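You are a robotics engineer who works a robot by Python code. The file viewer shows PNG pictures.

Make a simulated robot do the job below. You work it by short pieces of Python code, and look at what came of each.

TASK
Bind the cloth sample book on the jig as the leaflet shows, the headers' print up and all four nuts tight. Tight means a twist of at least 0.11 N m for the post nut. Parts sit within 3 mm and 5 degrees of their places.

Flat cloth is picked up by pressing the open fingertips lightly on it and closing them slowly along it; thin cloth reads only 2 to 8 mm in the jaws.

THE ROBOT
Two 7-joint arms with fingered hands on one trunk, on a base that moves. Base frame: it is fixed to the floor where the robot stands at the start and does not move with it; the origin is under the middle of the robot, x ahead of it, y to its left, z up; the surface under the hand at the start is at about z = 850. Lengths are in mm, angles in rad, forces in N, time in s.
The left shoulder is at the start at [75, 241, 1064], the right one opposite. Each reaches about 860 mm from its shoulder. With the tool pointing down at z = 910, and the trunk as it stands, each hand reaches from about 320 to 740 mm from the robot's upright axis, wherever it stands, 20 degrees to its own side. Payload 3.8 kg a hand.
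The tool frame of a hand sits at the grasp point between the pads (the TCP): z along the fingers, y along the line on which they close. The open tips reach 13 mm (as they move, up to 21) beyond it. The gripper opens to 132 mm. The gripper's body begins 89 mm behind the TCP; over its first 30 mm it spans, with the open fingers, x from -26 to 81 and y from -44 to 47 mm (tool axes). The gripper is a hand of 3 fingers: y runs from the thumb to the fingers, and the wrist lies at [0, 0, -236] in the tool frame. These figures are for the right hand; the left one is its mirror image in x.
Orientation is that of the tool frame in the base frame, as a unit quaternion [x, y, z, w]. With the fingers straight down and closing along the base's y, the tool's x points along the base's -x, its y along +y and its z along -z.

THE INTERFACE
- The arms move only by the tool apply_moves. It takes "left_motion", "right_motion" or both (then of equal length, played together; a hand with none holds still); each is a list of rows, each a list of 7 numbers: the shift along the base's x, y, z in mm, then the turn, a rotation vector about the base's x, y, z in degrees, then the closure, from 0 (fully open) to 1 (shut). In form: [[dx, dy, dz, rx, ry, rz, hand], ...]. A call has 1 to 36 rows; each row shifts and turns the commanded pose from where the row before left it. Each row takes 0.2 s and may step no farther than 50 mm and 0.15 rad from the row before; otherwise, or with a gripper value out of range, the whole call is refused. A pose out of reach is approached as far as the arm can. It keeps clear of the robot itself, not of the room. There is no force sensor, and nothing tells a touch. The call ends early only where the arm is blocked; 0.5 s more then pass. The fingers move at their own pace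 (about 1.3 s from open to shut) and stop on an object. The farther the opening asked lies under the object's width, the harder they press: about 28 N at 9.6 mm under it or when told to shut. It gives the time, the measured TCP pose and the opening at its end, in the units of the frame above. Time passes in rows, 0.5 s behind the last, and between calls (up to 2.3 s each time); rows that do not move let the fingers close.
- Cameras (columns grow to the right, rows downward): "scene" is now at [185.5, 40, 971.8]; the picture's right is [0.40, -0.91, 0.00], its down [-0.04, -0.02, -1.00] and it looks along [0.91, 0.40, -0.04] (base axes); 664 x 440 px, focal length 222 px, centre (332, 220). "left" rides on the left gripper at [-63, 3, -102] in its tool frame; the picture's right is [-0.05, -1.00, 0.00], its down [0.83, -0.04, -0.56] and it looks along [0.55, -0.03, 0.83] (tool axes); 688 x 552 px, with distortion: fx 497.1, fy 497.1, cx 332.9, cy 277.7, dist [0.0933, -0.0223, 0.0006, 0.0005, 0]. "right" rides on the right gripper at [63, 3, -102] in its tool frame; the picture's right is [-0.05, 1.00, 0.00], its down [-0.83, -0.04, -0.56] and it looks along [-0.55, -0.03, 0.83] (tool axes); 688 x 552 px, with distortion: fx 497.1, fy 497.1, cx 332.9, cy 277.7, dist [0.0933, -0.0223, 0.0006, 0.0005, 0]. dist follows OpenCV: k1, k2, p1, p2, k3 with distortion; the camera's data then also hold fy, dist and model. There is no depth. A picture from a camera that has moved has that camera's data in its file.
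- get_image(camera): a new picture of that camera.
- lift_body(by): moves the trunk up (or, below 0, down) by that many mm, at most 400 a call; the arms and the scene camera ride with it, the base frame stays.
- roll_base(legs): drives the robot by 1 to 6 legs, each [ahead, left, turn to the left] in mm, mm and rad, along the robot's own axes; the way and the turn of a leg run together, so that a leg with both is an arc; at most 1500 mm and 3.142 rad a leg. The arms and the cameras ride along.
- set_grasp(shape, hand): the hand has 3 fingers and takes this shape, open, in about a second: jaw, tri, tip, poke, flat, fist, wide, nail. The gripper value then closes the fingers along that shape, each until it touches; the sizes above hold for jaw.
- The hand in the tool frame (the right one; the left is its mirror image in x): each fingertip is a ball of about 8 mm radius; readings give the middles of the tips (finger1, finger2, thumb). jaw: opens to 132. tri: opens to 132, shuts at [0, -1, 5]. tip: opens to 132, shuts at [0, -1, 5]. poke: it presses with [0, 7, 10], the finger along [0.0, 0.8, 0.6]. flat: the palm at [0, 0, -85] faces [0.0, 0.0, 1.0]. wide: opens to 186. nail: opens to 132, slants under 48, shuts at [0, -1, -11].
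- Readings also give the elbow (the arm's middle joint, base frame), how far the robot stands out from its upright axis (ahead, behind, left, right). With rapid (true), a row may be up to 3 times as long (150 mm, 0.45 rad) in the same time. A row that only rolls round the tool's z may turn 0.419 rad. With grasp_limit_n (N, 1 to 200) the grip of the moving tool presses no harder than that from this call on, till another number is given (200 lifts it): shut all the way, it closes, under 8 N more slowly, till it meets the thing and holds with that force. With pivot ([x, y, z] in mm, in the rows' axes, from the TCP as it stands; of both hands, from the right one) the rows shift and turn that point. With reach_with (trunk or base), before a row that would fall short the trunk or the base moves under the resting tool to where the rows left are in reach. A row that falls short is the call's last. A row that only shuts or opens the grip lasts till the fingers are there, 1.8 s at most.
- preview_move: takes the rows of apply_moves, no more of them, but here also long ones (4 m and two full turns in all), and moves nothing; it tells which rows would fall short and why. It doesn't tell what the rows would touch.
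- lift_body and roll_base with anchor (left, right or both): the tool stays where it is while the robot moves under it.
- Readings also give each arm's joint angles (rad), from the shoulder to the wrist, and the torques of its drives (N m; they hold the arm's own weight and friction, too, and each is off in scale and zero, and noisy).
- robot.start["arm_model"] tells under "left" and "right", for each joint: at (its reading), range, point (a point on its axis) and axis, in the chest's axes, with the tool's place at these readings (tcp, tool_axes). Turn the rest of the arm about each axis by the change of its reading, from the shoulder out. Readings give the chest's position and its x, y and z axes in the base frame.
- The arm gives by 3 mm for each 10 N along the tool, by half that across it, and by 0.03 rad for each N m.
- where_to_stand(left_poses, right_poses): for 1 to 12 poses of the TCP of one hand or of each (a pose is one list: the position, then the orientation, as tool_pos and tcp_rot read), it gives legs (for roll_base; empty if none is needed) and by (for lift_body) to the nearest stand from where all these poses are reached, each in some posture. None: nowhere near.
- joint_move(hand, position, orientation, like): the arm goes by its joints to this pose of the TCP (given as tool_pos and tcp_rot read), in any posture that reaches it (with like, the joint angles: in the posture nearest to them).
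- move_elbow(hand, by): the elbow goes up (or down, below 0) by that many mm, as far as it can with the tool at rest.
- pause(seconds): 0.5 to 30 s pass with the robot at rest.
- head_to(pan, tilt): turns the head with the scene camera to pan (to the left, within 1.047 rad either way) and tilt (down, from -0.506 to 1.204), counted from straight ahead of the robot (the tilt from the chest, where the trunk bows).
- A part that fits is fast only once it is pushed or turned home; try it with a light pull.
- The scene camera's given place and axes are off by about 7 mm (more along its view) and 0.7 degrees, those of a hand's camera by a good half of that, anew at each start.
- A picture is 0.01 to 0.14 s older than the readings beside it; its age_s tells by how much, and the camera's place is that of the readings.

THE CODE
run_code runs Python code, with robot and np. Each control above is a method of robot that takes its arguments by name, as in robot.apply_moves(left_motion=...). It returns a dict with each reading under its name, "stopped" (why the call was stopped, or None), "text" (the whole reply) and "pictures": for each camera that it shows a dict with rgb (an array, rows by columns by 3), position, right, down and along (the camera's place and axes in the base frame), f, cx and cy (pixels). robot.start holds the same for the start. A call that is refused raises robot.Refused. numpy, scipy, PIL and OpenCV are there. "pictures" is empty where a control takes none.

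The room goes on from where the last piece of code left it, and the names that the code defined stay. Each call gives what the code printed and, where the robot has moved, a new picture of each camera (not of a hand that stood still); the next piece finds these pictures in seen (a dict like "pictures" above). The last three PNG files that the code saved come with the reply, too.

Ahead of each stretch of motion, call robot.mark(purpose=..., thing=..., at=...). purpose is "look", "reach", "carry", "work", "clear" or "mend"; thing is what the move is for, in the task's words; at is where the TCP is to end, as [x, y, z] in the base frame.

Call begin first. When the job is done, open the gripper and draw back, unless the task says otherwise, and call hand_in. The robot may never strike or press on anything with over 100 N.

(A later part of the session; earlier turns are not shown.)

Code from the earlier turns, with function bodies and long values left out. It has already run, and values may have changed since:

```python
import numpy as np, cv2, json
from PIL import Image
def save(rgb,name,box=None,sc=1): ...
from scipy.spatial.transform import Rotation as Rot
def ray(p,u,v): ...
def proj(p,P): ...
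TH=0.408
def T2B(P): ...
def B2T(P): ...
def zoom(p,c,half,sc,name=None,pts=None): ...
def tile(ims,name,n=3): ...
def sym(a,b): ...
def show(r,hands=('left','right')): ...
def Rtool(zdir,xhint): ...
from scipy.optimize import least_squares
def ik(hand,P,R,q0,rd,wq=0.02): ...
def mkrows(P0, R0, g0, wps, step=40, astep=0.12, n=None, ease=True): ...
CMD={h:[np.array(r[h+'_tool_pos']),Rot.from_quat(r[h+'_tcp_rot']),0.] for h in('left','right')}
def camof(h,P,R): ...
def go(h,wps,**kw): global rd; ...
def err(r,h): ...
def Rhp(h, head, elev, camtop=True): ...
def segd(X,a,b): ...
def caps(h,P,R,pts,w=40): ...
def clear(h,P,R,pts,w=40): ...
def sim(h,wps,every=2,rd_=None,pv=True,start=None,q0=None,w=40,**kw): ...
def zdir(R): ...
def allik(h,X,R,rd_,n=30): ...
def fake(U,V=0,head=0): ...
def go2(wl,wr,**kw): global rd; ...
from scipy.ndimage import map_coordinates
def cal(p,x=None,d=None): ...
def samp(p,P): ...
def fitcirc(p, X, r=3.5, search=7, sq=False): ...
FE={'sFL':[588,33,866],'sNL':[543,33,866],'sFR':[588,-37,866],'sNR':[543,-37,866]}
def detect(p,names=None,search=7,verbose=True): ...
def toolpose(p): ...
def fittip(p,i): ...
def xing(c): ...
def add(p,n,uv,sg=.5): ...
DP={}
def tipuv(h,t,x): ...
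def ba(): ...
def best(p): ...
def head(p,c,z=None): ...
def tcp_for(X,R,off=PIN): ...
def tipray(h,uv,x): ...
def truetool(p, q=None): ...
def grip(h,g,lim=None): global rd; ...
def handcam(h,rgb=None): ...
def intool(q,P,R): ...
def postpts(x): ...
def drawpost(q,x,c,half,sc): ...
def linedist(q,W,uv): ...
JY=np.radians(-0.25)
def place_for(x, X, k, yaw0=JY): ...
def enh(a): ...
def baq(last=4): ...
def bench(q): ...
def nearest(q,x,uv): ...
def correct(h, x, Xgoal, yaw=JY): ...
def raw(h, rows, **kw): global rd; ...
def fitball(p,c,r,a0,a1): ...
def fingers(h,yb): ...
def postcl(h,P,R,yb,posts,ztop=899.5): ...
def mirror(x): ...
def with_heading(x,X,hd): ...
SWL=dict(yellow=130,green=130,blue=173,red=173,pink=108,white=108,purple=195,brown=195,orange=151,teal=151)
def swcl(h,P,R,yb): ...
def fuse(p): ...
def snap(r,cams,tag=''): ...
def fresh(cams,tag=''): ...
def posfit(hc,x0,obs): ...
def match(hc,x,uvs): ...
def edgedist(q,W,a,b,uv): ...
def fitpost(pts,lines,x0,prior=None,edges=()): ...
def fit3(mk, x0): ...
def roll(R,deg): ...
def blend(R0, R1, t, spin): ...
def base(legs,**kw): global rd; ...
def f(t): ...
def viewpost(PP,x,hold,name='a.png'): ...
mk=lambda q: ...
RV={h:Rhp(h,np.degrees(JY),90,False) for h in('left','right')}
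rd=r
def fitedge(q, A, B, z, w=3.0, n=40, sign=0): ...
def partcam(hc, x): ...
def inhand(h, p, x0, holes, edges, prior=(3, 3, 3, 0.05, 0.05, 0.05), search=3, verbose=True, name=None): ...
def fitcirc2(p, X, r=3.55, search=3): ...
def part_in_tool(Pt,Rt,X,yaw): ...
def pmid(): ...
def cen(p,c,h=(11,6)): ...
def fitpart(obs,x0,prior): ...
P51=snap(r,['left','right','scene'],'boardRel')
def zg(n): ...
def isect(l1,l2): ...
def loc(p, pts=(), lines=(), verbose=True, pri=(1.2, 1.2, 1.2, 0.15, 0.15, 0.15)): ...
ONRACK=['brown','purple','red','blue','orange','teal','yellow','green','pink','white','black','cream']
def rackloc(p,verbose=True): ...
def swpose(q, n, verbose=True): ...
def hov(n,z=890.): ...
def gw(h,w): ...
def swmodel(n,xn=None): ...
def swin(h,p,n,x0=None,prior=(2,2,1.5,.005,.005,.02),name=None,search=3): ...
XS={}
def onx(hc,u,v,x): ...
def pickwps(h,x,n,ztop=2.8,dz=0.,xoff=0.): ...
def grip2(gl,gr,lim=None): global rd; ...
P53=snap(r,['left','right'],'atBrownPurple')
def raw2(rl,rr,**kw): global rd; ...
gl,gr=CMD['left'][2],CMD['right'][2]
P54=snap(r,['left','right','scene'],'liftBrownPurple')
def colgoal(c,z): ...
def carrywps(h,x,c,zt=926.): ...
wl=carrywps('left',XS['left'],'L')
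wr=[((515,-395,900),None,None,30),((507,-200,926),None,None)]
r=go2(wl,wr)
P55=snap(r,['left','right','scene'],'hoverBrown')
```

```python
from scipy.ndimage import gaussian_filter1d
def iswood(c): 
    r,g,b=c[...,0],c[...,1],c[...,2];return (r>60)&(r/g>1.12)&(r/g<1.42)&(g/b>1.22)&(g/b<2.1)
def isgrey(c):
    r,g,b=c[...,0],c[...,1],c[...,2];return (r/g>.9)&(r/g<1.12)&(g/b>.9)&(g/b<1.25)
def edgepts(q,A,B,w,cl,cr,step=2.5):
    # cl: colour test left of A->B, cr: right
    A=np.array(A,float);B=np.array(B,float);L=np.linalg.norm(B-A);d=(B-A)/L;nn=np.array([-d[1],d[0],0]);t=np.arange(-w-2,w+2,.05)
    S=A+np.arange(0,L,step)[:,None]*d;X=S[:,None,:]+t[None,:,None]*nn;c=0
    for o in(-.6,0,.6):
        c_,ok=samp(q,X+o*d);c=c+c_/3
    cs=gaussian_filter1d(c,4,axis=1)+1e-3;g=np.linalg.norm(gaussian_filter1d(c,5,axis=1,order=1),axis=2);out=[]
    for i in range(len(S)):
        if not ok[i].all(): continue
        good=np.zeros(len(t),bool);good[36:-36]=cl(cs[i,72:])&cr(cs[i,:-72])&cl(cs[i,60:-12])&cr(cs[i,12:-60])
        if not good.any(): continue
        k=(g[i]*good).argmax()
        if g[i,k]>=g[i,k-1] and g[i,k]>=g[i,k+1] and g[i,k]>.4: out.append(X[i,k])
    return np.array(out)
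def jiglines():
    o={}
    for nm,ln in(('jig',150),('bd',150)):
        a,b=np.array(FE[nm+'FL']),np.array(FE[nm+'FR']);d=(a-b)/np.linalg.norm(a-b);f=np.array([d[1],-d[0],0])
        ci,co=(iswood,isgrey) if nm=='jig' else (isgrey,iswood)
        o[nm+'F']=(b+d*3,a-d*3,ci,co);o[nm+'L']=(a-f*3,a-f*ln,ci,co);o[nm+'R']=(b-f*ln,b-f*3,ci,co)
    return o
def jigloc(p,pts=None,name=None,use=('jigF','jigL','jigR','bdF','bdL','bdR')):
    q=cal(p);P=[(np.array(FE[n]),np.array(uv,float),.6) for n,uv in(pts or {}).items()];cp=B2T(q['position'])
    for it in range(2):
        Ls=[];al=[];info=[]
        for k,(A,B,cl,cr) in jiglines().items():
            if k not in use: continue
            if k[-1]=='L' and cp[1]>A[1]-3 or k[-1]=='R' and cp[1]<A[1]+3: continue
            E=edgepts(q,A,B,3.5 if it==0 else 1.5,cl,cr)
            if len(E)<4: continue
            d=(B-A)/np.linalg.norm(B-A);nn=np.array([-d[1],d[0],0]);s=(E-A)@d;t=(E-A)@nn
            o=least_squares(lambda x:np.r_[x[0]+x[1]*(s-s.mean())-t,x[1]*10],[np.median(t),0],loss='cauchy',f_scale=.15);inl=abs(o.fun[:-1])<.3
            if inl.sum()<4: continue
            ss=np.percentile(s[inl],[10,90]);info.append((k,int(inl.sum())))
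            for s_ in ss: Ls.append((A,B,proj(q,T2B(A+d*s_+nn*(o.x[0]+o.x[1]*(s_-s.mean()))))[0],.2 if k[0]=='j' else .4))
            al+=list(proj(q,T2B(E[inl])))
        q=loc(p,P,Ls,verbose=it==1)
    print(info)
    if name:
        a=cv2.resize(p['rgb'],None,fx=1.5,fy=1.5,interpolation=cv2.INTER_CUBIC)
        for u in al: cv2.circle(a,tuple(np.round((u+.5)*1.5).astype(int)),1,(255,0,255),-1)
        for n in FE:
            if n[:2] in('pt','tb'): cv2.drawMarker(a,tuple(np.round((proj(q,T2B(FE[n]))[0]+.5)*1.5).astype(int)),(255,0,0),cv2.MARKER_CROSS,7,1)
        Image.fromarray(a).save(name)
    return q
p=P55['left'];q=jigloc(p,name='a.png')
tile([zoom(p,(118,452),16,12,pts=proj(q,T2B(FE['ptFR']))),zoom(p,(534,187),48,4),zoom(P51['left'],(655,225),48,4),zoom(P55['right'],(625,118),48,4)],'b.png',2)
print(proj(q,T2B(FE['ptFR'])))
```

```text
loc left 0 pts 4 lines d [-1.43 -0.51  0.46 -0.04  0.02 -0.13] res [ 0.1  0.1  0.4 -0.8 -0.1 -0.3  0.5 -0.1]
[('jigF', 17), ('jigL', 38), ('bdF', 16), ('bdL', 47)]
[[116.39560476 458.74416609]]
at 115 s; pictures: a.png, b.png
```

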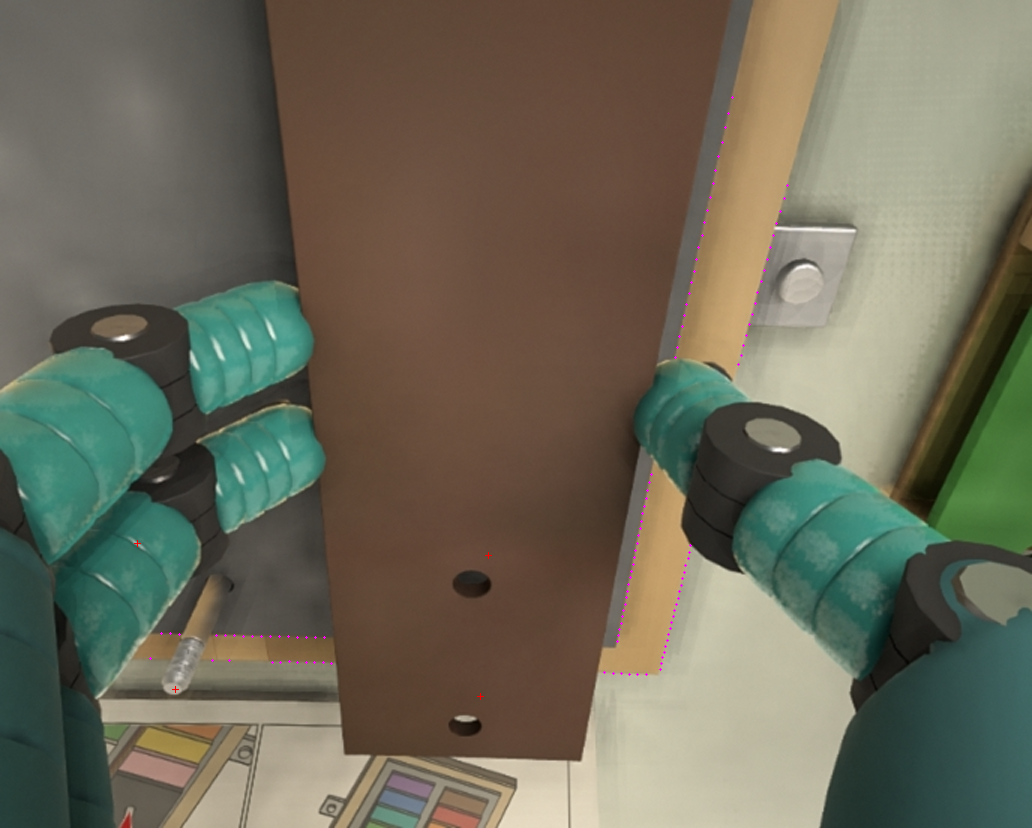

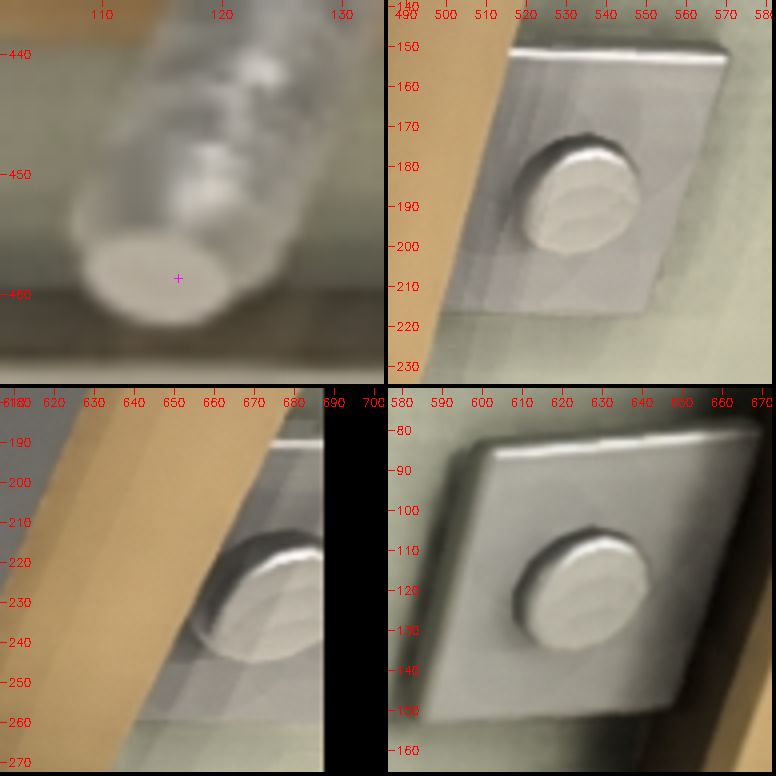

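```python
def swbench(h,p,q,x):
    P,R=truetool(p,q);Rb=Rot.from_rotvec([0,0,-TH])*R*Rot.from_rotvec(x[3:]);return np.r_[B2T(P+R.apply(x[:3])),Rb.as_rotvec()]
def hovercheck(h,P,n,c,pts=None,name='a.png',sname='b.png',use=('jigF','jigL','jigR','bdF','bdL','bdR')):
    p=P[h];q=jigloc(p,pts,name,use);XS[h]=x=swin(h,p,n,XS[h],prior=(2,2,1.5,.02,.02,.03))
    xw=swbench(h,p,q,x);g=colgoal(c,907.6);W=postpts(xw)
    print('swatch',xw[:3].round(2),np.degrees(xw[3:]).round(2),'goal',g.round(2),'off F',(xw[:3]-FE['ptF'+c]).round(2),'off N',(W(np.array([-45.,0,0]))-FE['ptN'+c]).round(2))
    if 'scene' in P:
        qs=bench(cal(P['scene']));pts=[proj(qs,W(np.array(v,float)))[0] for v in[(12,28,0),(12,-28,0),(0,0,0),(-45,0,0),(-60,28,0),(-60,-28,0)]]+[proj(qs,FE['pt'+k])[0] for k in('FL','FR','NL','NR')]
        zoom(P['scene'],(336,207),(70,30),8,sname,pts=pts)
    return xw
xw=hovercheck('left',P55,'brown','L',{'ptFR':(114.6,458.6)})
```

```text
loc left 1 pts 4 lines d [-1.25 -0.19  1.31 -0.03  0.02 -0.15] res [ 0.2  0.2  0.   0.1  0.3 -0.8 -0.3 -0.5  0.3 -0.2]
[('jigF', 19), ('jigL', 38), ('bdF', 16), ('bdL', 47)]
inhand 2 holes [np.float64(3.78), np.float64(3.78)] 3 edges; shift [ 0.19 -0.15  0.15] turn [-0.31 -0.02  0.02] res [ 0.  -0.1 -0.1  0.   0.   0.   0.  -0.  -0.2 -0.1]
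swatch [593.95  32.35 906.52] [-0.4   0.36 -0.18] goal [591.65  35.24 907.6 ] off F [ 2.26 -2.81  6.09] off N [ 2.04 -2.77  6.37]
at 115 s; pictures: a.png, b.png
```

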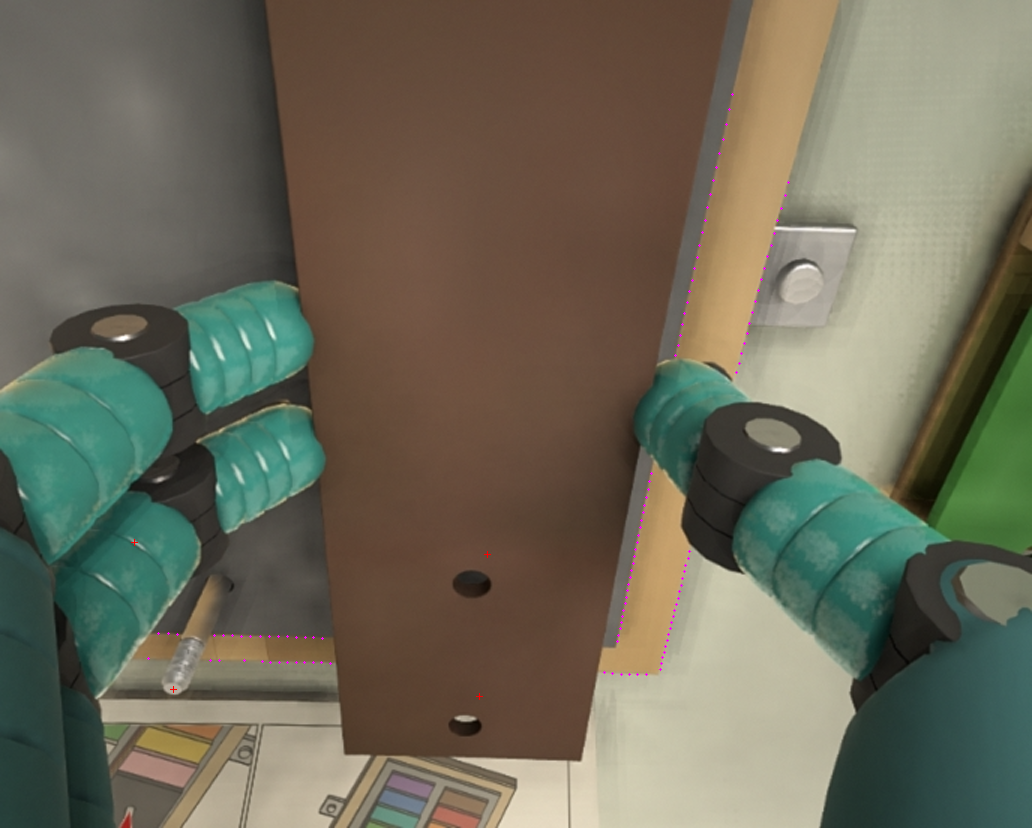

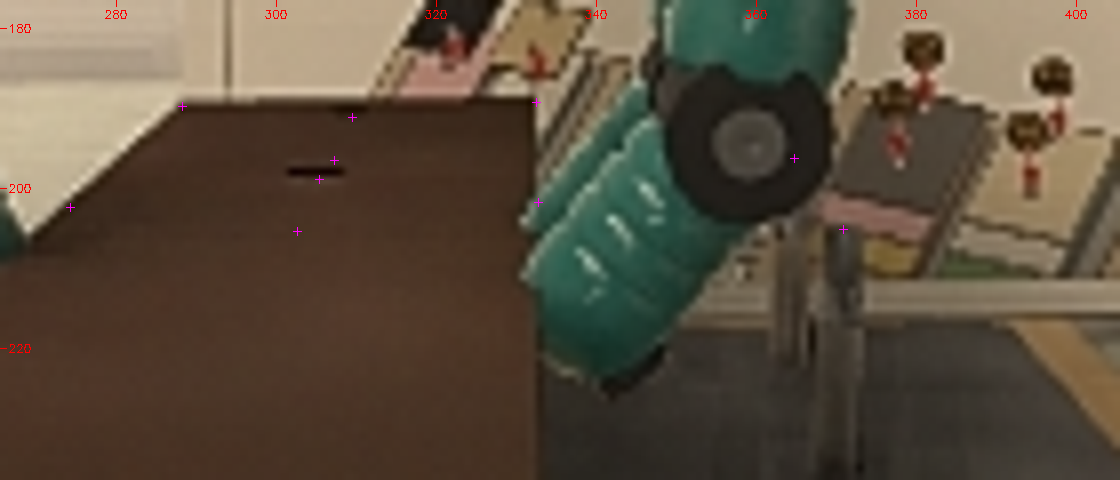

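```python
def imgedge(p,q,A,B,w=3.,n=30):
    # offset (px) of the strongest colour step from the projected segment A-B; returns image points
    S=proj(q,np.linspace(A,B,n));d=(S[-1]-S[0]);d/=np.linalg.norm(d);nn=np.array([-d[1],d[0]]);t=np.arange(-w,w,.05);uv=S[:,None]+t[None,:,None]*nn
    im=p['rgb'].astype(float);c=np.stack([map_coordinates(im[...,k],[uv[...,1],uv[...,0]],order=1,mode='nearest') for k in range(3)],-1)
    g=np.linalg.norm(gaussian_filter1d(c,8,axis=1,order=1,mode='nearest'),axis=2);k=g.argmax(1);o=t[k];m=np.median(o)
    return S[n//2]+nn*m,m,np.median(abs(o-m))
def joint(h,P,n,c,pts=None,name='a.png',sname='b.png',use=('jigF','jigL','jigR','bdF','bdL','bdR'),sc=True):
    global _L
    p=P[h];keep={}
    _loc=globals()['loc']
    def spy(p_,P_=(),L_=(),verbose=True,**k): keep['P'],keep['L']=P_,L_;return _loc(p_,P_,L_,verbose,**k)
    globals()['loc']=spy
    try: q=jigloc(p,pts,name,use)
    finally: globals()['loc']=_loc
    XS[h]=x=swin(h,p,n,XS[h],prior=(2,2,1.5,.02,.02,.03));xw=swbench(h,p,q,x);print('hand cam only',xw[:3].round(2),np.degrees(xw[3:]).round(2))
    ps=P['scene'];qs=bench(cal(ps,None,DP[P51['scene']['id']]));W=postpts(xw);SE=[]
    s=1 if c=='L' else -1
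    for A,B in(((12,24,0),(12,-24,0)),((5,28*s,0),(-40,28*s,0)),((5,-28*s,0),(-15,-28*s,0))):
        A,B=np.array(A,float),np.array(B,float);uv,m,e=imgedge(ps,qs,W(A),W(B),2.5);print('scene edge',round(m,2),round(e,2),end='; ')
        if e<.35 and sc: SE.append((A,B,uv))
    hcp=handcam(h)['position']
    def pose(v):
        q=cal(p,None,v[:6]);xx=x.copy();xx[:3]=hcp+(x[:3]-hcp)*(1+v[6]);return bench(q),swbench(h,p,q,xx)
    def f(v):
        q,xw=pose(v);W=postpts(xw);o=[(proj(q,X)[0]-uv)/sg for X,uv,sg in keep['P']]
        for A,B,uv,sg in keep['L']:
            nn=np.cross(ray(q,*uv),B-A);o.append([(A-q['position'])@nn/np.linalg.norm(nn)/sg])
        for A,B,uv in SE:
            nn=np.cross(ray(qs,*uv),W(B)-W(A));o.append([(W(A)-qs['position'])@nn/np.linalg.norm(nn)/.35])
        return np.concatenate(o+[v/np.array([1.2,1.2,1.2,.15,.15,.15,.003])])
    o=least_squares(f,np.r_[DP[p['id']],0],loss='soft_l1',f_scale=1.5,x_scale=[1,1,1,.1,.1,.1,.003]);q,xw=pose(o.x);DP[p['id']]=o.x[:6];W=postpts(xw)
    print('\njoint',o.x.round(3),o.fun[:-7].round(1));g=colgoal(c,907.6)
    print('swatch',xw[:3].round(2),np.degrees(xw[3:]).round(2),'goal',g.round(2),'off F',(xw[:3]-FE['ptF'+c]).round(2),'off N',(W(np.array([-45.,0,0]))-FE['ptN'+c]).round(2))
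    pts=[proj(qs,W(np.array(v,float)))[0] for v in[(12,28,0),(12,-28,0),(0,0,0),(-45,0,0),(-60,28,0),(-60,-28,0)]]+[proj(qs,FE['pt'+k])[0] for k in('FL','FR','NL','NR')]
    if sname: zoom(ps,(336,207),(70,30),8,sname,pts=pts)
    return xw
xw=joint('left',P55,'brown','L',{'ptFR':(114.6,458.6)},name=None)
```

```text
loc left 1 pts 4 lines d [-1.25 -0.19  1.31 -0.03  0.02 -0.15] res [ 0.2  0.2  0.   0.1  0.3 -0.8 -0.3 -0.5  0.3 -0.2]
[('jigF', 19), ('jigL', 38), ('bdF', 16), ('bdL', 47)]
inhand 2 holes [np.float64(3.78), np.float64(3.78)] 3 edges; shift [-0. -0. -0.] turn [-0.04  0.   -0.  ] res [ 0.  -0.1 -0.   0.  -0.   0.  -0.   0.  -0.1 -0.1]
hand cam only [593.95  32.35 906.52] [-0.44  0.36 -0.18]
scene edge -0.65 0.07; scene edge 0.4 0.07; scene edge 0.1 0.05; 
joint [-1.209 -0.292  1.041 -0.032  0.012 -0.161 -0.003] [ 0.6  0.1 -0.1  0.2 -0.1 -1.1 -0.3 -0.5  0.2 -0.3  1.3 -0.2 -0.3]
swatch [593.29  32.38 907.  ] [-0.45  0.36 -0.17] goal [591.65  35.24 907.6 ] off F [ 1.6  -2.79  6.57] off N [ 1.38 -2.74  6.85]
at 115 s; pictures: b.png
```

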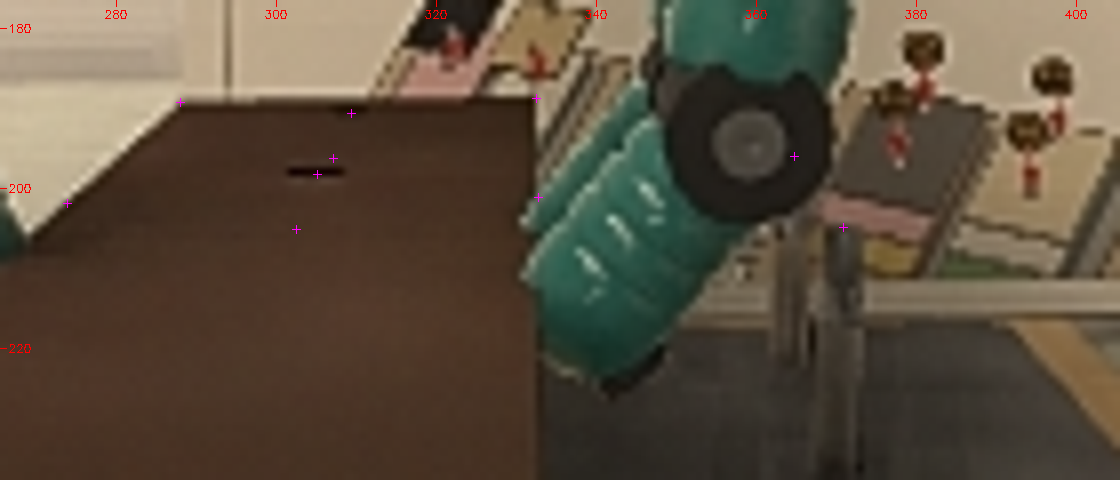

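```python
def align(h,xw,c,z=904.6,level=True):
    if level: Pn,Rn=correct(h,xw,colgoal(c,z))
    else: Pn,Rn=B2T(CMD[h][0])+colgoal(c,z)-xw[:3],CMD[h][1]
    print('shift',(Pn-B2T(CMD[h][0])).round(2),'turn',np.degrees(B2T((Rn*CMD[h][1].inv()).as_rotvec())).round(2));return Pn,Rn
Pn,Rn=align('left',xw,'L')
r=go('left',[(Pn,Rn,None,5)])
P56=snap(r,['left','scene'],'alignBrown')
xw=joint('left',P56,'brown','L',name=None)
zoom(P56['left'],proj(best(P56['left']),T2B(FE['ptFR']))[0],16,12,'a.png',pts=proj(best(P56['left']),T2B(FE['ptFR'])));
```

```text
shift [-1.66  2.95 -2.93] turn [ 0.45 -0.36 -0.08]
left at [505.8  36.3 908.4] err [ 2.4 -2.1  0.6] [-0.05  0.25  0.15] w 51.3 q [1.951, 0.831, -1.112, 2.152, 1.71, -1.688, 0.197] t 116.0
loc left 0 pts 3 lines d [-1.13 -0.03  0.21  0.   -0.12 -0.3 ] res [ 0.8 -0.7 -0.  -0.1 -0.  -0. ]
[('jigF', 20), ('jigL', 39), ('bdF', 17)]
inhand 2 holes [np.float64(3.78), np.float64(3.78)] 3 edges; shift [-0.43  0.03 -0.28] turn [-0.07  0.21 -0.09] res [-0.3 -0.3  0.7  0.4  0.6 -0.6 -0.9  0.1 -0.   0.3]
hand cam only [591.85  35.54 905.72] [-0.18  0.09 -0.17]
scene edge 0.2 0.1; scene edge -0.05 0.05; scene edge 0.55 0.0; 
joint [-0.85   0.077  0.757 -0.01  -0.143 -0.331 -0.   ] [ 0.6 -0.4 -0.4 -0.3 -0.1 -0.   0.  -0.1 -1.2]
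swatch [592.19  35.79 905.4 ] [-0.22  0.08 -0.15] goal [591.65  35.24 907.6 ] off F [0.5  0.63 4.96] off N [0.29 0.65 5.03]
at 116 s; pictures: scene, b.png, a.png
```

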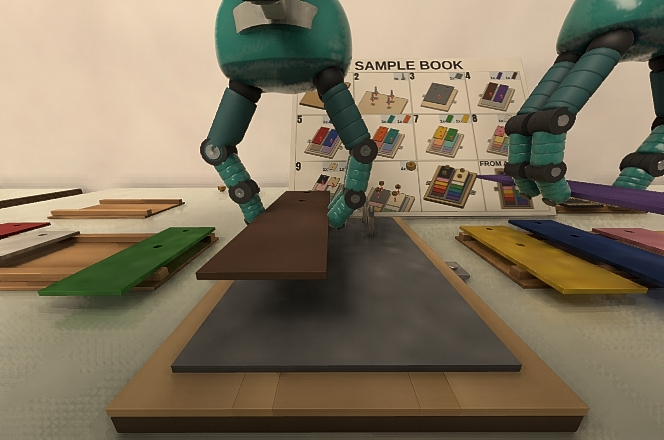

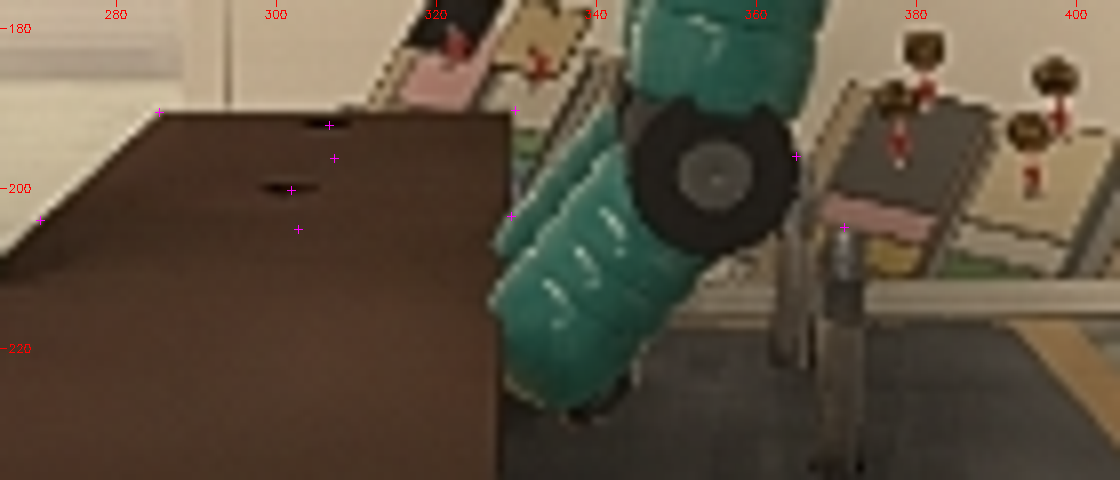

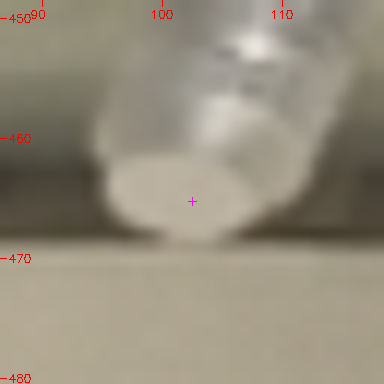

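```python
r=raw('left',[[-.4,-.4,-1.5,0,0,0,1],[0,0,-3.5,0,0,0,1],[0,0,-5,0,0,0,1]])
P57=snap(r,['left','scene'],'inBrown')
save(P57['left']['rgb'],'a.png',(200,330,440,530),4)
```

```text
left at [505.1  36.5 897.5] err [ 2.1 -1.6 -0.3] [-0.05  0.25  0.02] w 51.3 q [1.932, 0.829, -1.124, 2.162, 1.686, -1.677, 0.201] t 116.9
at 117 s; pictures: scene, left, a.png
```

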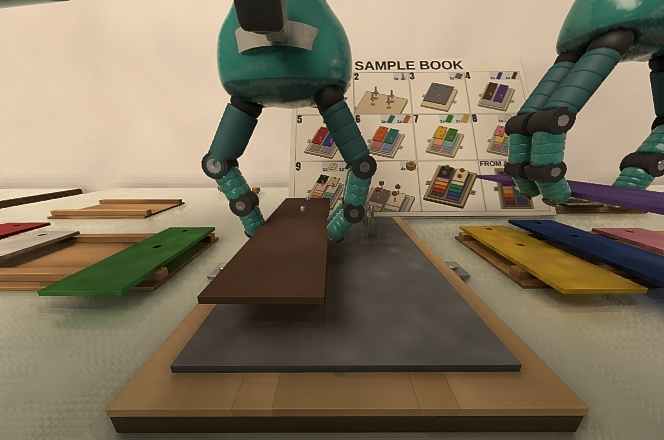

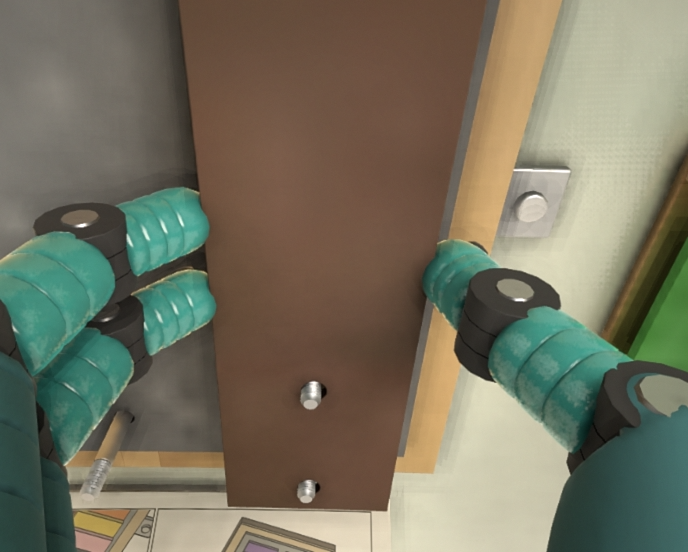

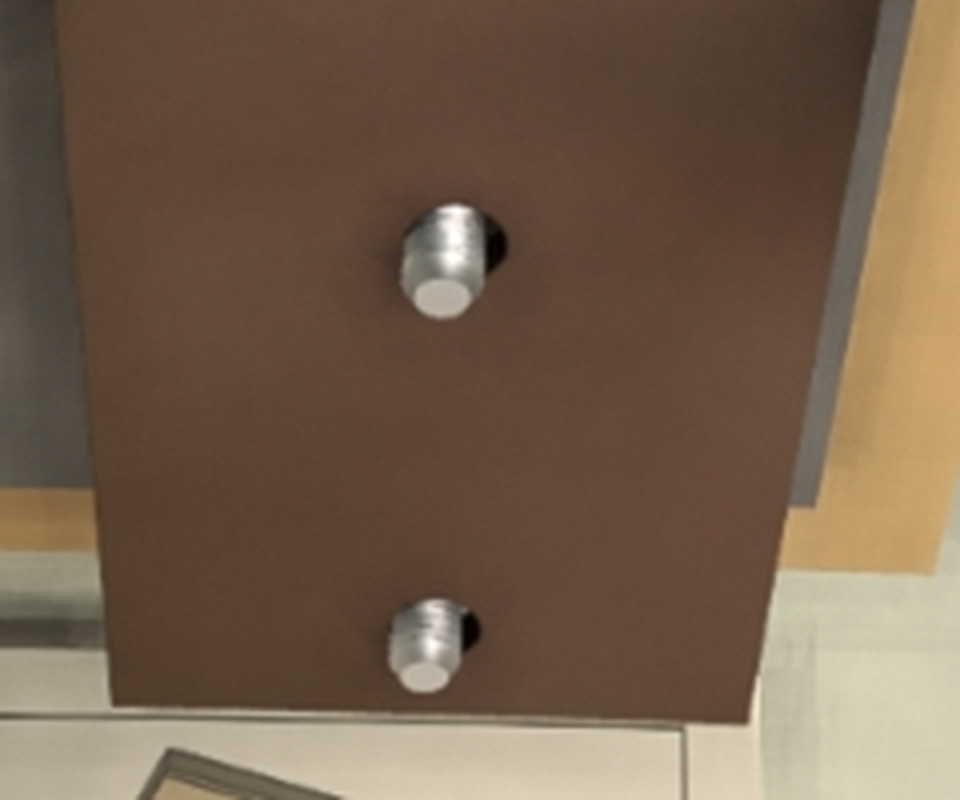

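```python
print(B2T(CMD['left'][0]))
go_=gw('left',66)
r=raw('left',[[0,-.6,-5,0,0,0,1],[0,0,-6,0,0,0,1],[0,0,-3.8,0,0,0,1],[0,0,0,0,0,0,go_]])
P58=snap(r,['left','scene'],'relBrown')
save(P58['scene']['rgb'],'a.png',(140,160,420,400),4)
```

```text
[502.98487391  38.03187214 897.76443443]
left at [504.7  35.6 883.6] err [ 1.8 -1.9  0.6] [-0.05  0.25  0.02] w 65.0 q [1.908, 0.82, -1.145, 2.168, 1.648, -1.662, 0.204] t 118.6
at 119 s; pictures: scene, left, a.png
```

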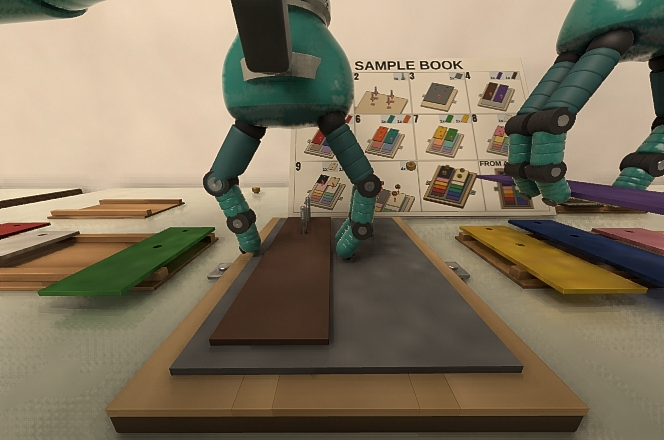

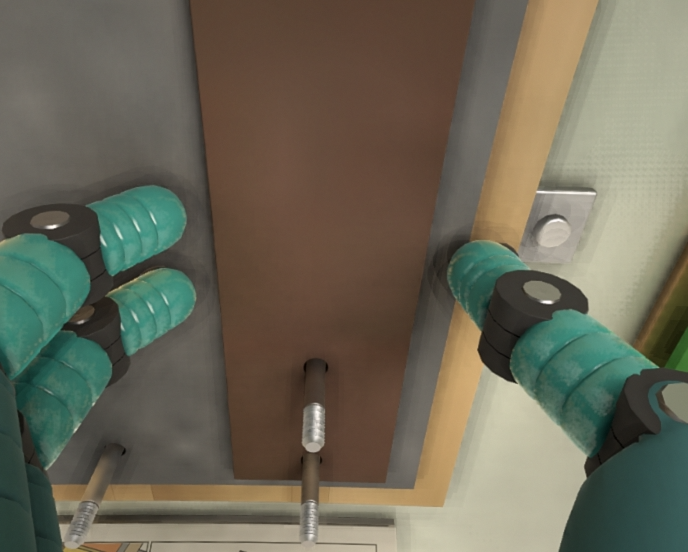

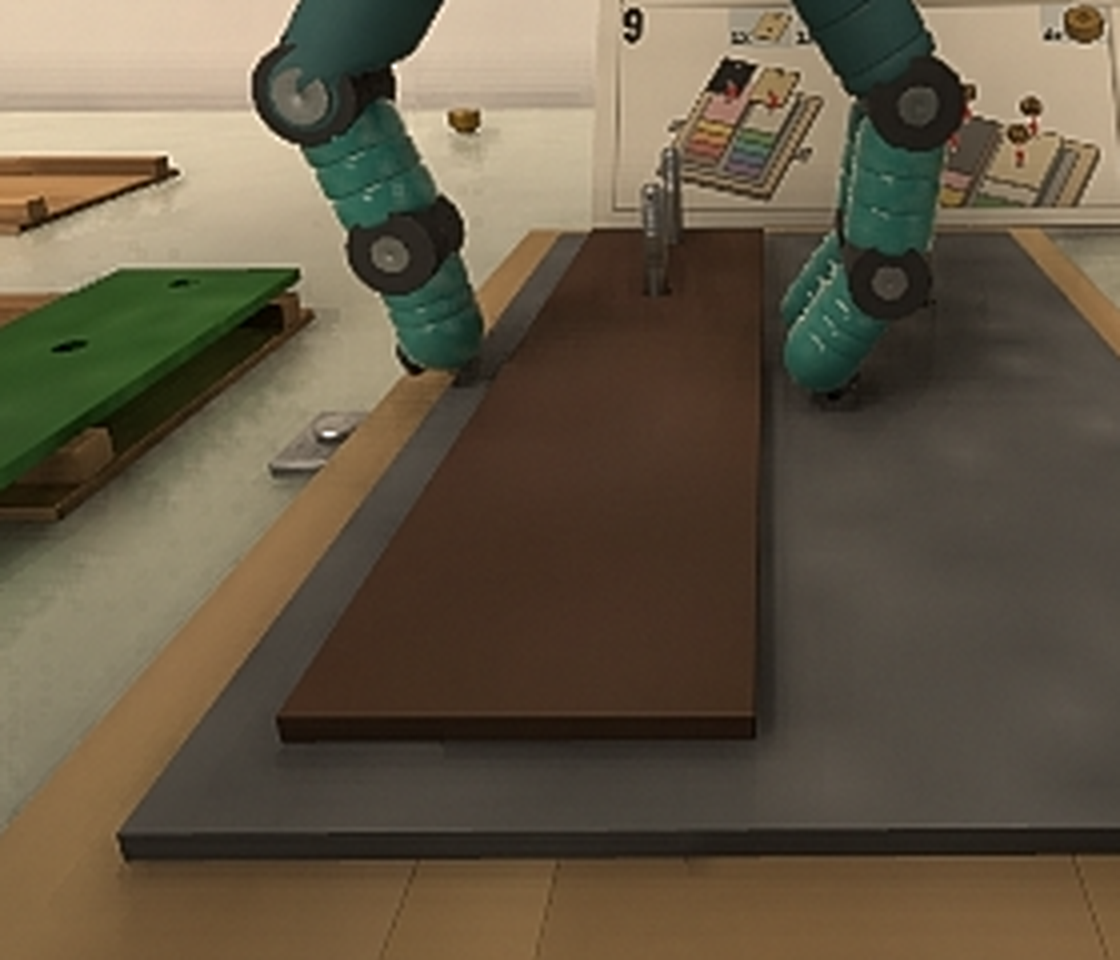

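```python
def fetchwps(h,n,w=59.5,zt=926.,z=890.):
    P0=B2T(CMD[h][0]);H=hov(n,z);s=np.sign(H[1]-P0[1]);g=gw(h,w)
    return [(np.r_[P0[:2],918],None,None,22),(np.r_[P0[0]*.8+H[0]*.2,P0[1]+s*min(70,abs(H[1]-P0[1])*.4),zt],RV[h],None),(H+[0,-s*12,20],None,g,46),(H,None,g,14)]
XS['right']=swin('right',P55['right'],'purple',XS['right'],prior=(2,2,1.5,.02,.02,.03))
wl=fetchwps('left','red');wr=carrywps('right',XS['right'],'R')
robot.mark(purpose='carry',thing='purple swatch (the left hand reaches for the red one)',at=T2B(wr[-1][0]).tolist())
sim('left',wl,3,pv=False);sim('right',wr,3,pv=False)
r=go2(wl,wr)
P59=snap(r,['left','right','scene'],'hoverPurple')
xw=joint('right',P59,'purple','R')
XS['left']=swin('left',P59['left'],'red')
```

```text
inhand 2 holes [np.float64(3.78), np.float64(3.78)] 3 edges; shift [-0.11  0.01  0.03] turn [ 0.06 -0.14  0.  ] res [-0.  0. -0. -0.  0.  0.  0.  0.  0. -0.]
0 [503.  37. 883.] [ 1.9   0.83 -1.15  2.18  1.64 -1.66  0.2 ] 0.0 0.0 elb [ 534.  334. 1090.] wr [ 502.   38. 1119.] [(55, 'fing-table'), (55, 'fing-table')]
3 [503.  44. 921.] [ 1.96  0.86 -1.09  2.17  1.74 -1.7   0.19] 0.0 0.0 elb [ 531.  339. 1112.] wr [ 502.   45. 1157.] [(93, 'fing-table'), (93, 'fing-table')]
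6 [509. 159. 925.] [ 1.83  1.26 -0.98  2.32  1.81 -1.69 -0.06] 0.0 0.0 elb [ 463.  452. 1119.] wr [ 509.  159. 1162.] [(97, 'fing-table'), (97, 'fing-table')]
9 [515. 295. 921.] [ 1.64  1.75 -0.95  2.3   1.85 -1.56 -0.57] 0.0 0.0 elb [ 332.  532. 1153.] wr [ 515.  295. 1157.] [(93, 'fing-table'), (93, 'fing-table')]
12 [519. 390. 912.] [ 1.55  1.99 -1.04  2.18  1.87 -1.43 -0.95] 0.0 0.0 elb [ 263.  540. 1180.] wr [ 519.  390. 1148.] [(84, 'fing-table'), (84, 'fing-table')]
15 [519. 407. 890.] [ 1.5   2.01 -1.1   2.16  1.84 -1.36 -1.01] 0.0 0.0 elb [ 257.  540. 1182.] wr [ 519.  407. 1126.] [(62, 'fing-table'), (62, 'fing-table')]
0 [ 507. -200.  926.] [ 2.05  1.46 -1.28  2.35  1.86 -1.52 -0.22] 0.0 0.0 elb [ 413. -484. 1168.] wr [ 507. -200. 1162.] [(98, 'fing-table'), (98, 'fing-table')]
3 [ 505. -110.  926.] [ 2.12  1.15 -1.3   2.27  1.85 -1.51  0.02] 0.0 0.0 elb [ 482. -412. 1170.] wr [ 505. -114. 1162.] [(97, 'fing-table'), (99, 'fing-table')]
6 [505. -35. 916.] [ 2.17  0.89 -1.34  2.15  1.81 -1.49  0.15] 0.0 0.0 elb [ 520. -337. 1167.] wr [ 505.  -39. 1153.] [(88, 'fing-table'), (89, 'fing-table')]
7 [505. -35. 911.] [ 2.16  0.89 -1.34  2.15  1.8  -1.48  0.16] 0.0 0.0 elb [ 521. -336. 1164.] wr [ 505.  -38. 1147.] [(82, 'fing-table'), (84, 'fing-table')]
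left at [519.3 404.8 888.6] err [ 0.1 -2.  -1.4] [-0.25 -0.07  0.05] w 59.0 q [1.415, 2.018, -1.0, 2.166, 1.854, -1.349, -0.997] t 122.1
right at [504.2 -36.  911.2] err [-0.6 -1.2  0.2] [ 0.04 -0.   -0.01] w 51.1 q [2.135, 0.892, -1.306, 2.159, 1.789, -1.506, 0.168] t 122.1
loc right 0 pts 3 lines d [-0.19 -0.11  0.26  0.05  0.   -0.  ] res [-0.5 -0.7  0.1 -0.1  1.3  1.7]
[('jigF', 17), ('jigR', 36), ('bdF', 19)]
inhand 2 holes [np.float64(3.78), np.float64(3.76)] 3 edges; shift [-0.1  -0.    0.06] turn [-0.05  0.05  0.01] res [-0.  0.  0. -0.  0. -0.  0. -0. -0.  0.]
hand cam only [591.67 -35.08 907.65] [ 0.12  0.04 -0.22]
scene edge -0.45 0.05; scene edge -0.3 0.4; scene edge 0.62 0.22; 
joint [ 0.188 -0.252 -0.546  0.063 -0.034 -0.047  0.   ] [-0.8 -0.6  0.3  0.3  1.2  1.8  0.3 -1.5]
swatch [591.12 -34.74 908.21] [ 0.06  0.05 -0.21] goal [591.42 -34.6  907.6 ] off F [-0.4   0.01  7.78] off N [-0.5  -0.19  7.82]
inhand 2 holes [np.float64(3.74), np.float64(3.74)] 3 edges; shift [ 0.27 -0.46  0.1 ] turn [-0.02 -0.07 -0.06] res [-0.3 -0.2  0.1  0.1  0.3 -0.  -0.  -0.1 -0.   0. ]
at 122 s; pictures: scene, right, left, a.png, b.png
```

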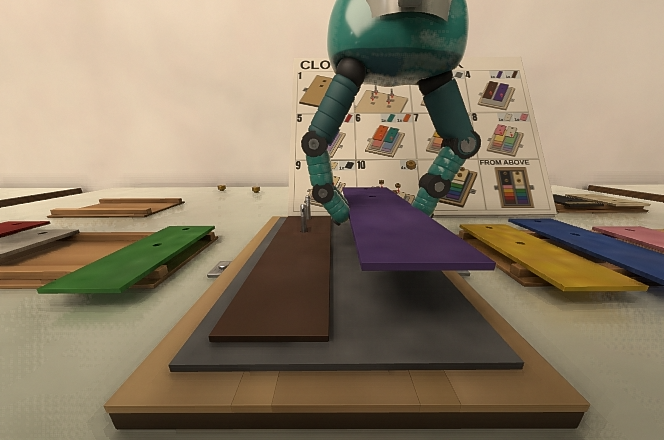

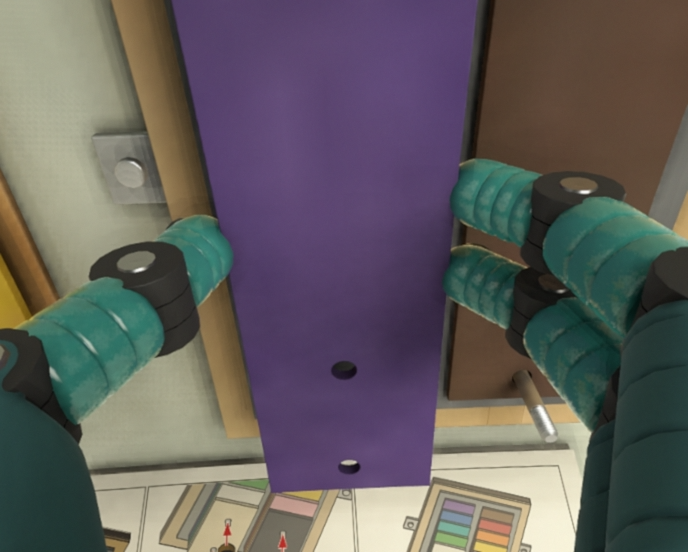

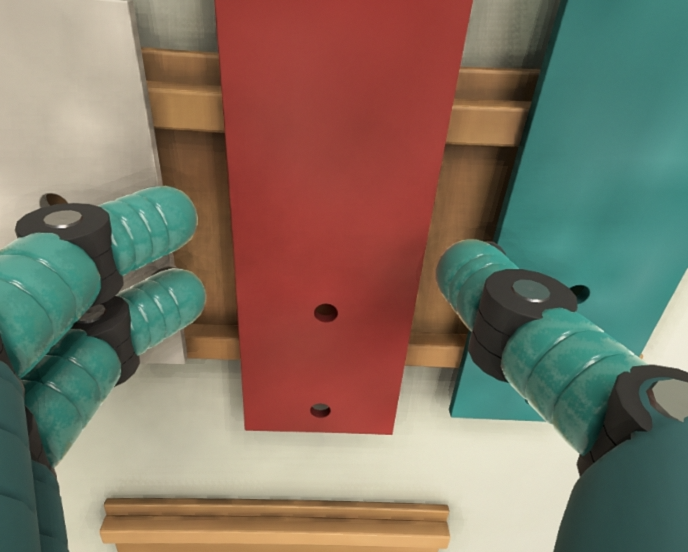

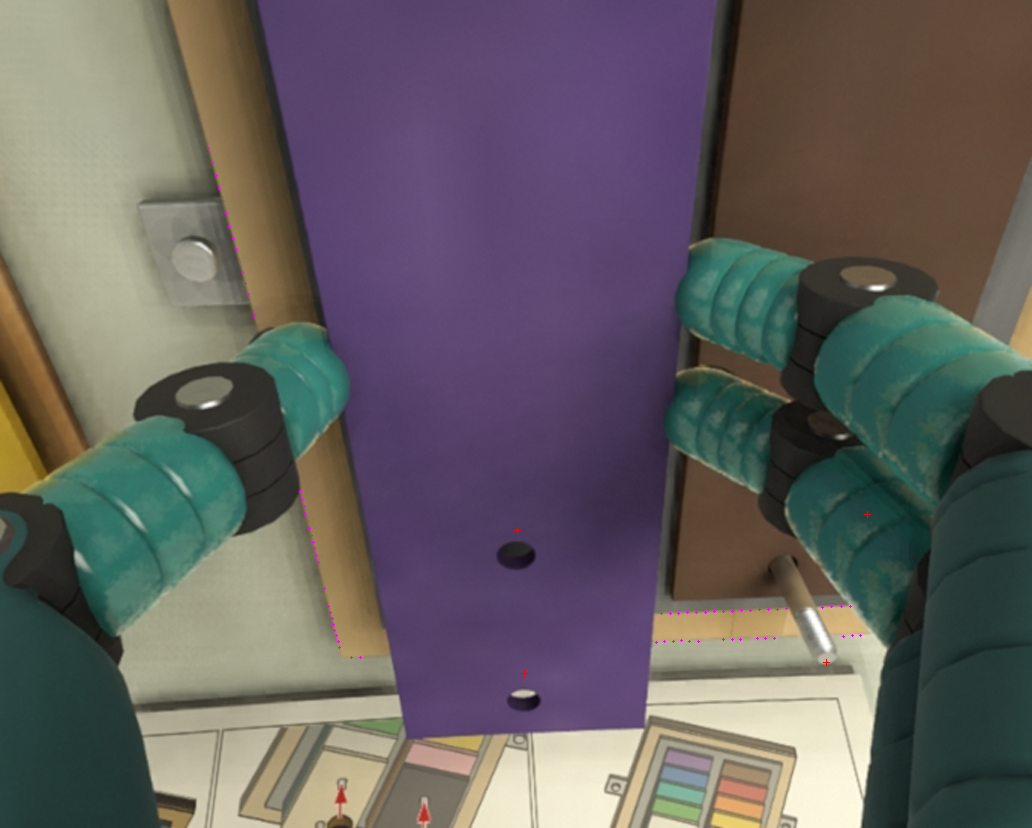

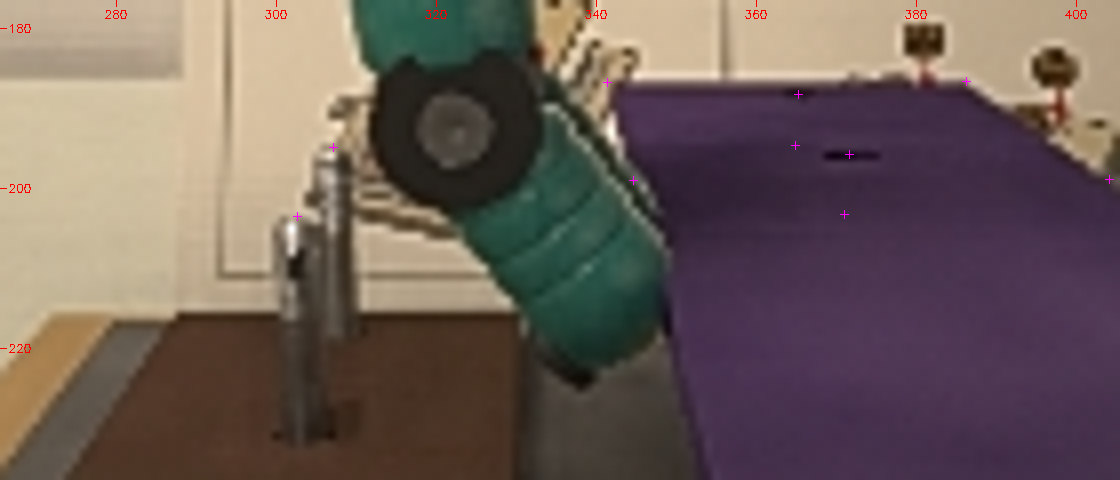

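```python
p=P58['left'];q=jigloc(p,None,None,('jigF','jigL','jigR'))
ims=[zoom(p,proj(q,T2B(FE[n]))[0],14,10,pts=proj(q,T2B(FE[n]))) for n in('ptNL','ptFL','ptFR')]
p=P59['right'];q=jigloc(p,None,None,('jigF','jigL','jigR'))
ims+=[zoom(p,proj(q,T2B(FE[n]))[0],14,10,pts=proj(q,T2B(FE[n]))) for n in('ptFL',)]
tile(ims,'a.png',4)
for p in(P58['left'],P59['right']):
    q=best(p)
    for k,(A,B,cl,cr) in jiglines().items():
        if k[0]!='b': continue
        E=edgepts(q,A,B,3,cl,cr)
        if len(E)>4:
            d=(B-A)/np.linalg.norm(B-A);nn=np.array([-d[1],d[0],0]);print(p['cam'],k,len(E),np.polyfit((E-A)@d,(E-A)@nn,1).round(3),np.median((E-A)@nn).round(2))
```

```text
loc left 0 pts 2 lines d [-1.25  0.1   0.18 -0.04 -0.02 -0.03] res [-0.   0.1  0.2 -0.3]
[('jigF', 55), ('jigL', 40)]
loc right 0 pts 2 lines d [-0.15 -0.36  0.08  0.03 -0.01 -0.02] res [-0. -0.  0. -0.]
[('jigF', 16), ('jigR', 37)]
left bdF 48 [0.005 0.453] 0.85
left bdL 50 [ 0.002 -0.383] -0.25
right bdF 19 [0.007 0.328] 1.05
at 122 s; pictures: a.png
```

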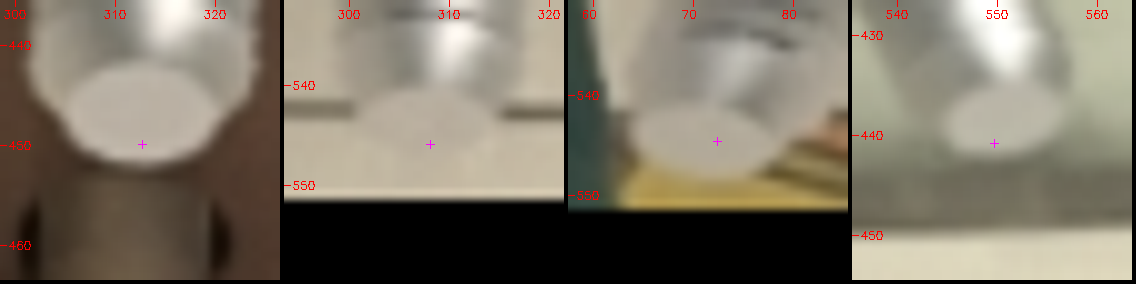

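```python
FE['ptFL'][:2]=[590.6,35.5];FE['ptNL'][:2]=[545.8,35.5];FE['ptFR'][:2]=[591.4,-34.9];FE['ptNR'][:2]=[546.4,-34.5]
def colgoal(c,z):
    m=(np.array(FE['ptF'+c])+FE['ptN'+c])[:2]/2*.5+(np.array(FE['sF'+c])+FE['sN'+c])[:2]/2*.5
    return np.r_[m+22.5*np.array([np.cos(JY),np.sin(JY)]),z]
JU=('jigF','jigL','jigR')
xw=joint('right',P59,'purple','R',name=None,sname=None,use=JU)
Pn,Rn=align('right',xw,'R',level=False)
wl=pickwps('left',XS['left'],'red',ztop=2.6)
r=go2(wl,[(Pn,Rn,None,5)])
P60=snap(r,['left','right','scene'],'alignPurple')
xw=joint('right',P60,'purple','R',name=None,use=JU)
x=XS['left']=swin('left',P60['left'],'red');print('centre in tool',postpts(x)(np.array([12-SWL['red']/2,0,0])).round(2))
```

```text
loc right 0 pts 2 lines d [-0.15 -0.36  0.08  0.03 -0.01 -0.02] res [-0. -0.  0. -0.]
[('jigF', 16), ('jigR', 37)]
inhand 2 holes [np.float64(3.78), np.float64(3.76)] 3 edges; shift [-0.01  0.    0.01] turn [ 0. -0.  0.] res [-0.  0.  0. -0.  0. -0.  0. -0.  0.  0.]
hand cam only [591.42 -35.03 907.72] [ 0.1   0.01 -0.22]
scene edge -0.45 0.05; scene edge -0.25 0.37; scene edge 0.62 0.22; 
joint [ 0.221 -0.523 -0.754  0.038 -0.039 -0.054  0.   ] [-0.3  0.1  0.2  0.4  0.3 -1.5]
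swatch [590.84 -34.69 908.29] [ 0.05  0.03 -0.2 ] goal [591.24 -34.62 907.6 ] off F [-0.56  0.21  7.86] off N [-0.56 -0.03  7.88]
shift [ 0.4   0.07 -3.69] turn [0. 0. 0.]
left red shift [  0.     3.34 -21.77] yaw -0.13
left at [519.7 409.5 868.5] err [ 0.5 -0.6  0.3] [-0.25 -0.07  0.05] w 59.0 q [1.377, 2.004, -1.033, 2.166, 1.813, -1.292, -0.998] t 123.6
right at [504.8 -36.5 908.3] err [-0.4 -1.7  1. ] [ 0.04 -0.   -0.01] w 51.1 q [2.136, 0.894, -1.325, 2.159, 1.782, -1.489, 0.162] t 123.6
loc right 0 pts 2 lines d [-0.28 -0.09 -0.03  0.01 -0.03 -0.07] res [ 0.2 -0.2  0.1 -0. ]
[('jigF', 15), ('jigR', 32)]
inhand 2 holes [np.float64(3.75), np.float64(3.75)] 3 edges; shift [ 0.01 -0.01 -0.04] turn [-0.04 -0.01 -0.01] res [-0.  -0.1  0.   0.   0.   0.   0.  -0.  -0.1 -0.1]
hand cam only [592.3  -35.5  904.65] [ 0.07  0.06 -0.25]
scene edge 0.17 0.02; scene edge -0.03 0.22; scene edge 0.17 0.25; 
joint [-0.245 -0.042  0.077  0.013 -0.038 -0.073  0.   ] [ 0.2 -0.1  0.1  0.1 -0.4  0.3 -0.5]
swatch [592.44 -35.49 904.54] [ 0.06  0.06 -0.25] goal [591.24 -34.62 907.6 ] off F [ 1.04 -0.59  4.11] off N [ 1.04 -0.8   4.16]
inhand 2 holes [np.float64(3.75), np.float64(3.74)] 3 edges; shift [ 0.39 -1.46  0.87] turn [-0.    0.01 -0.04] res [-0.1  0.   0.1 -0.1  0.  -0.  -0.  -0.1 -0.   0. ]
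centre in tool [-0.26  0.48  4.19]
at 124 s; pictures: scene, right, left, b.png
```

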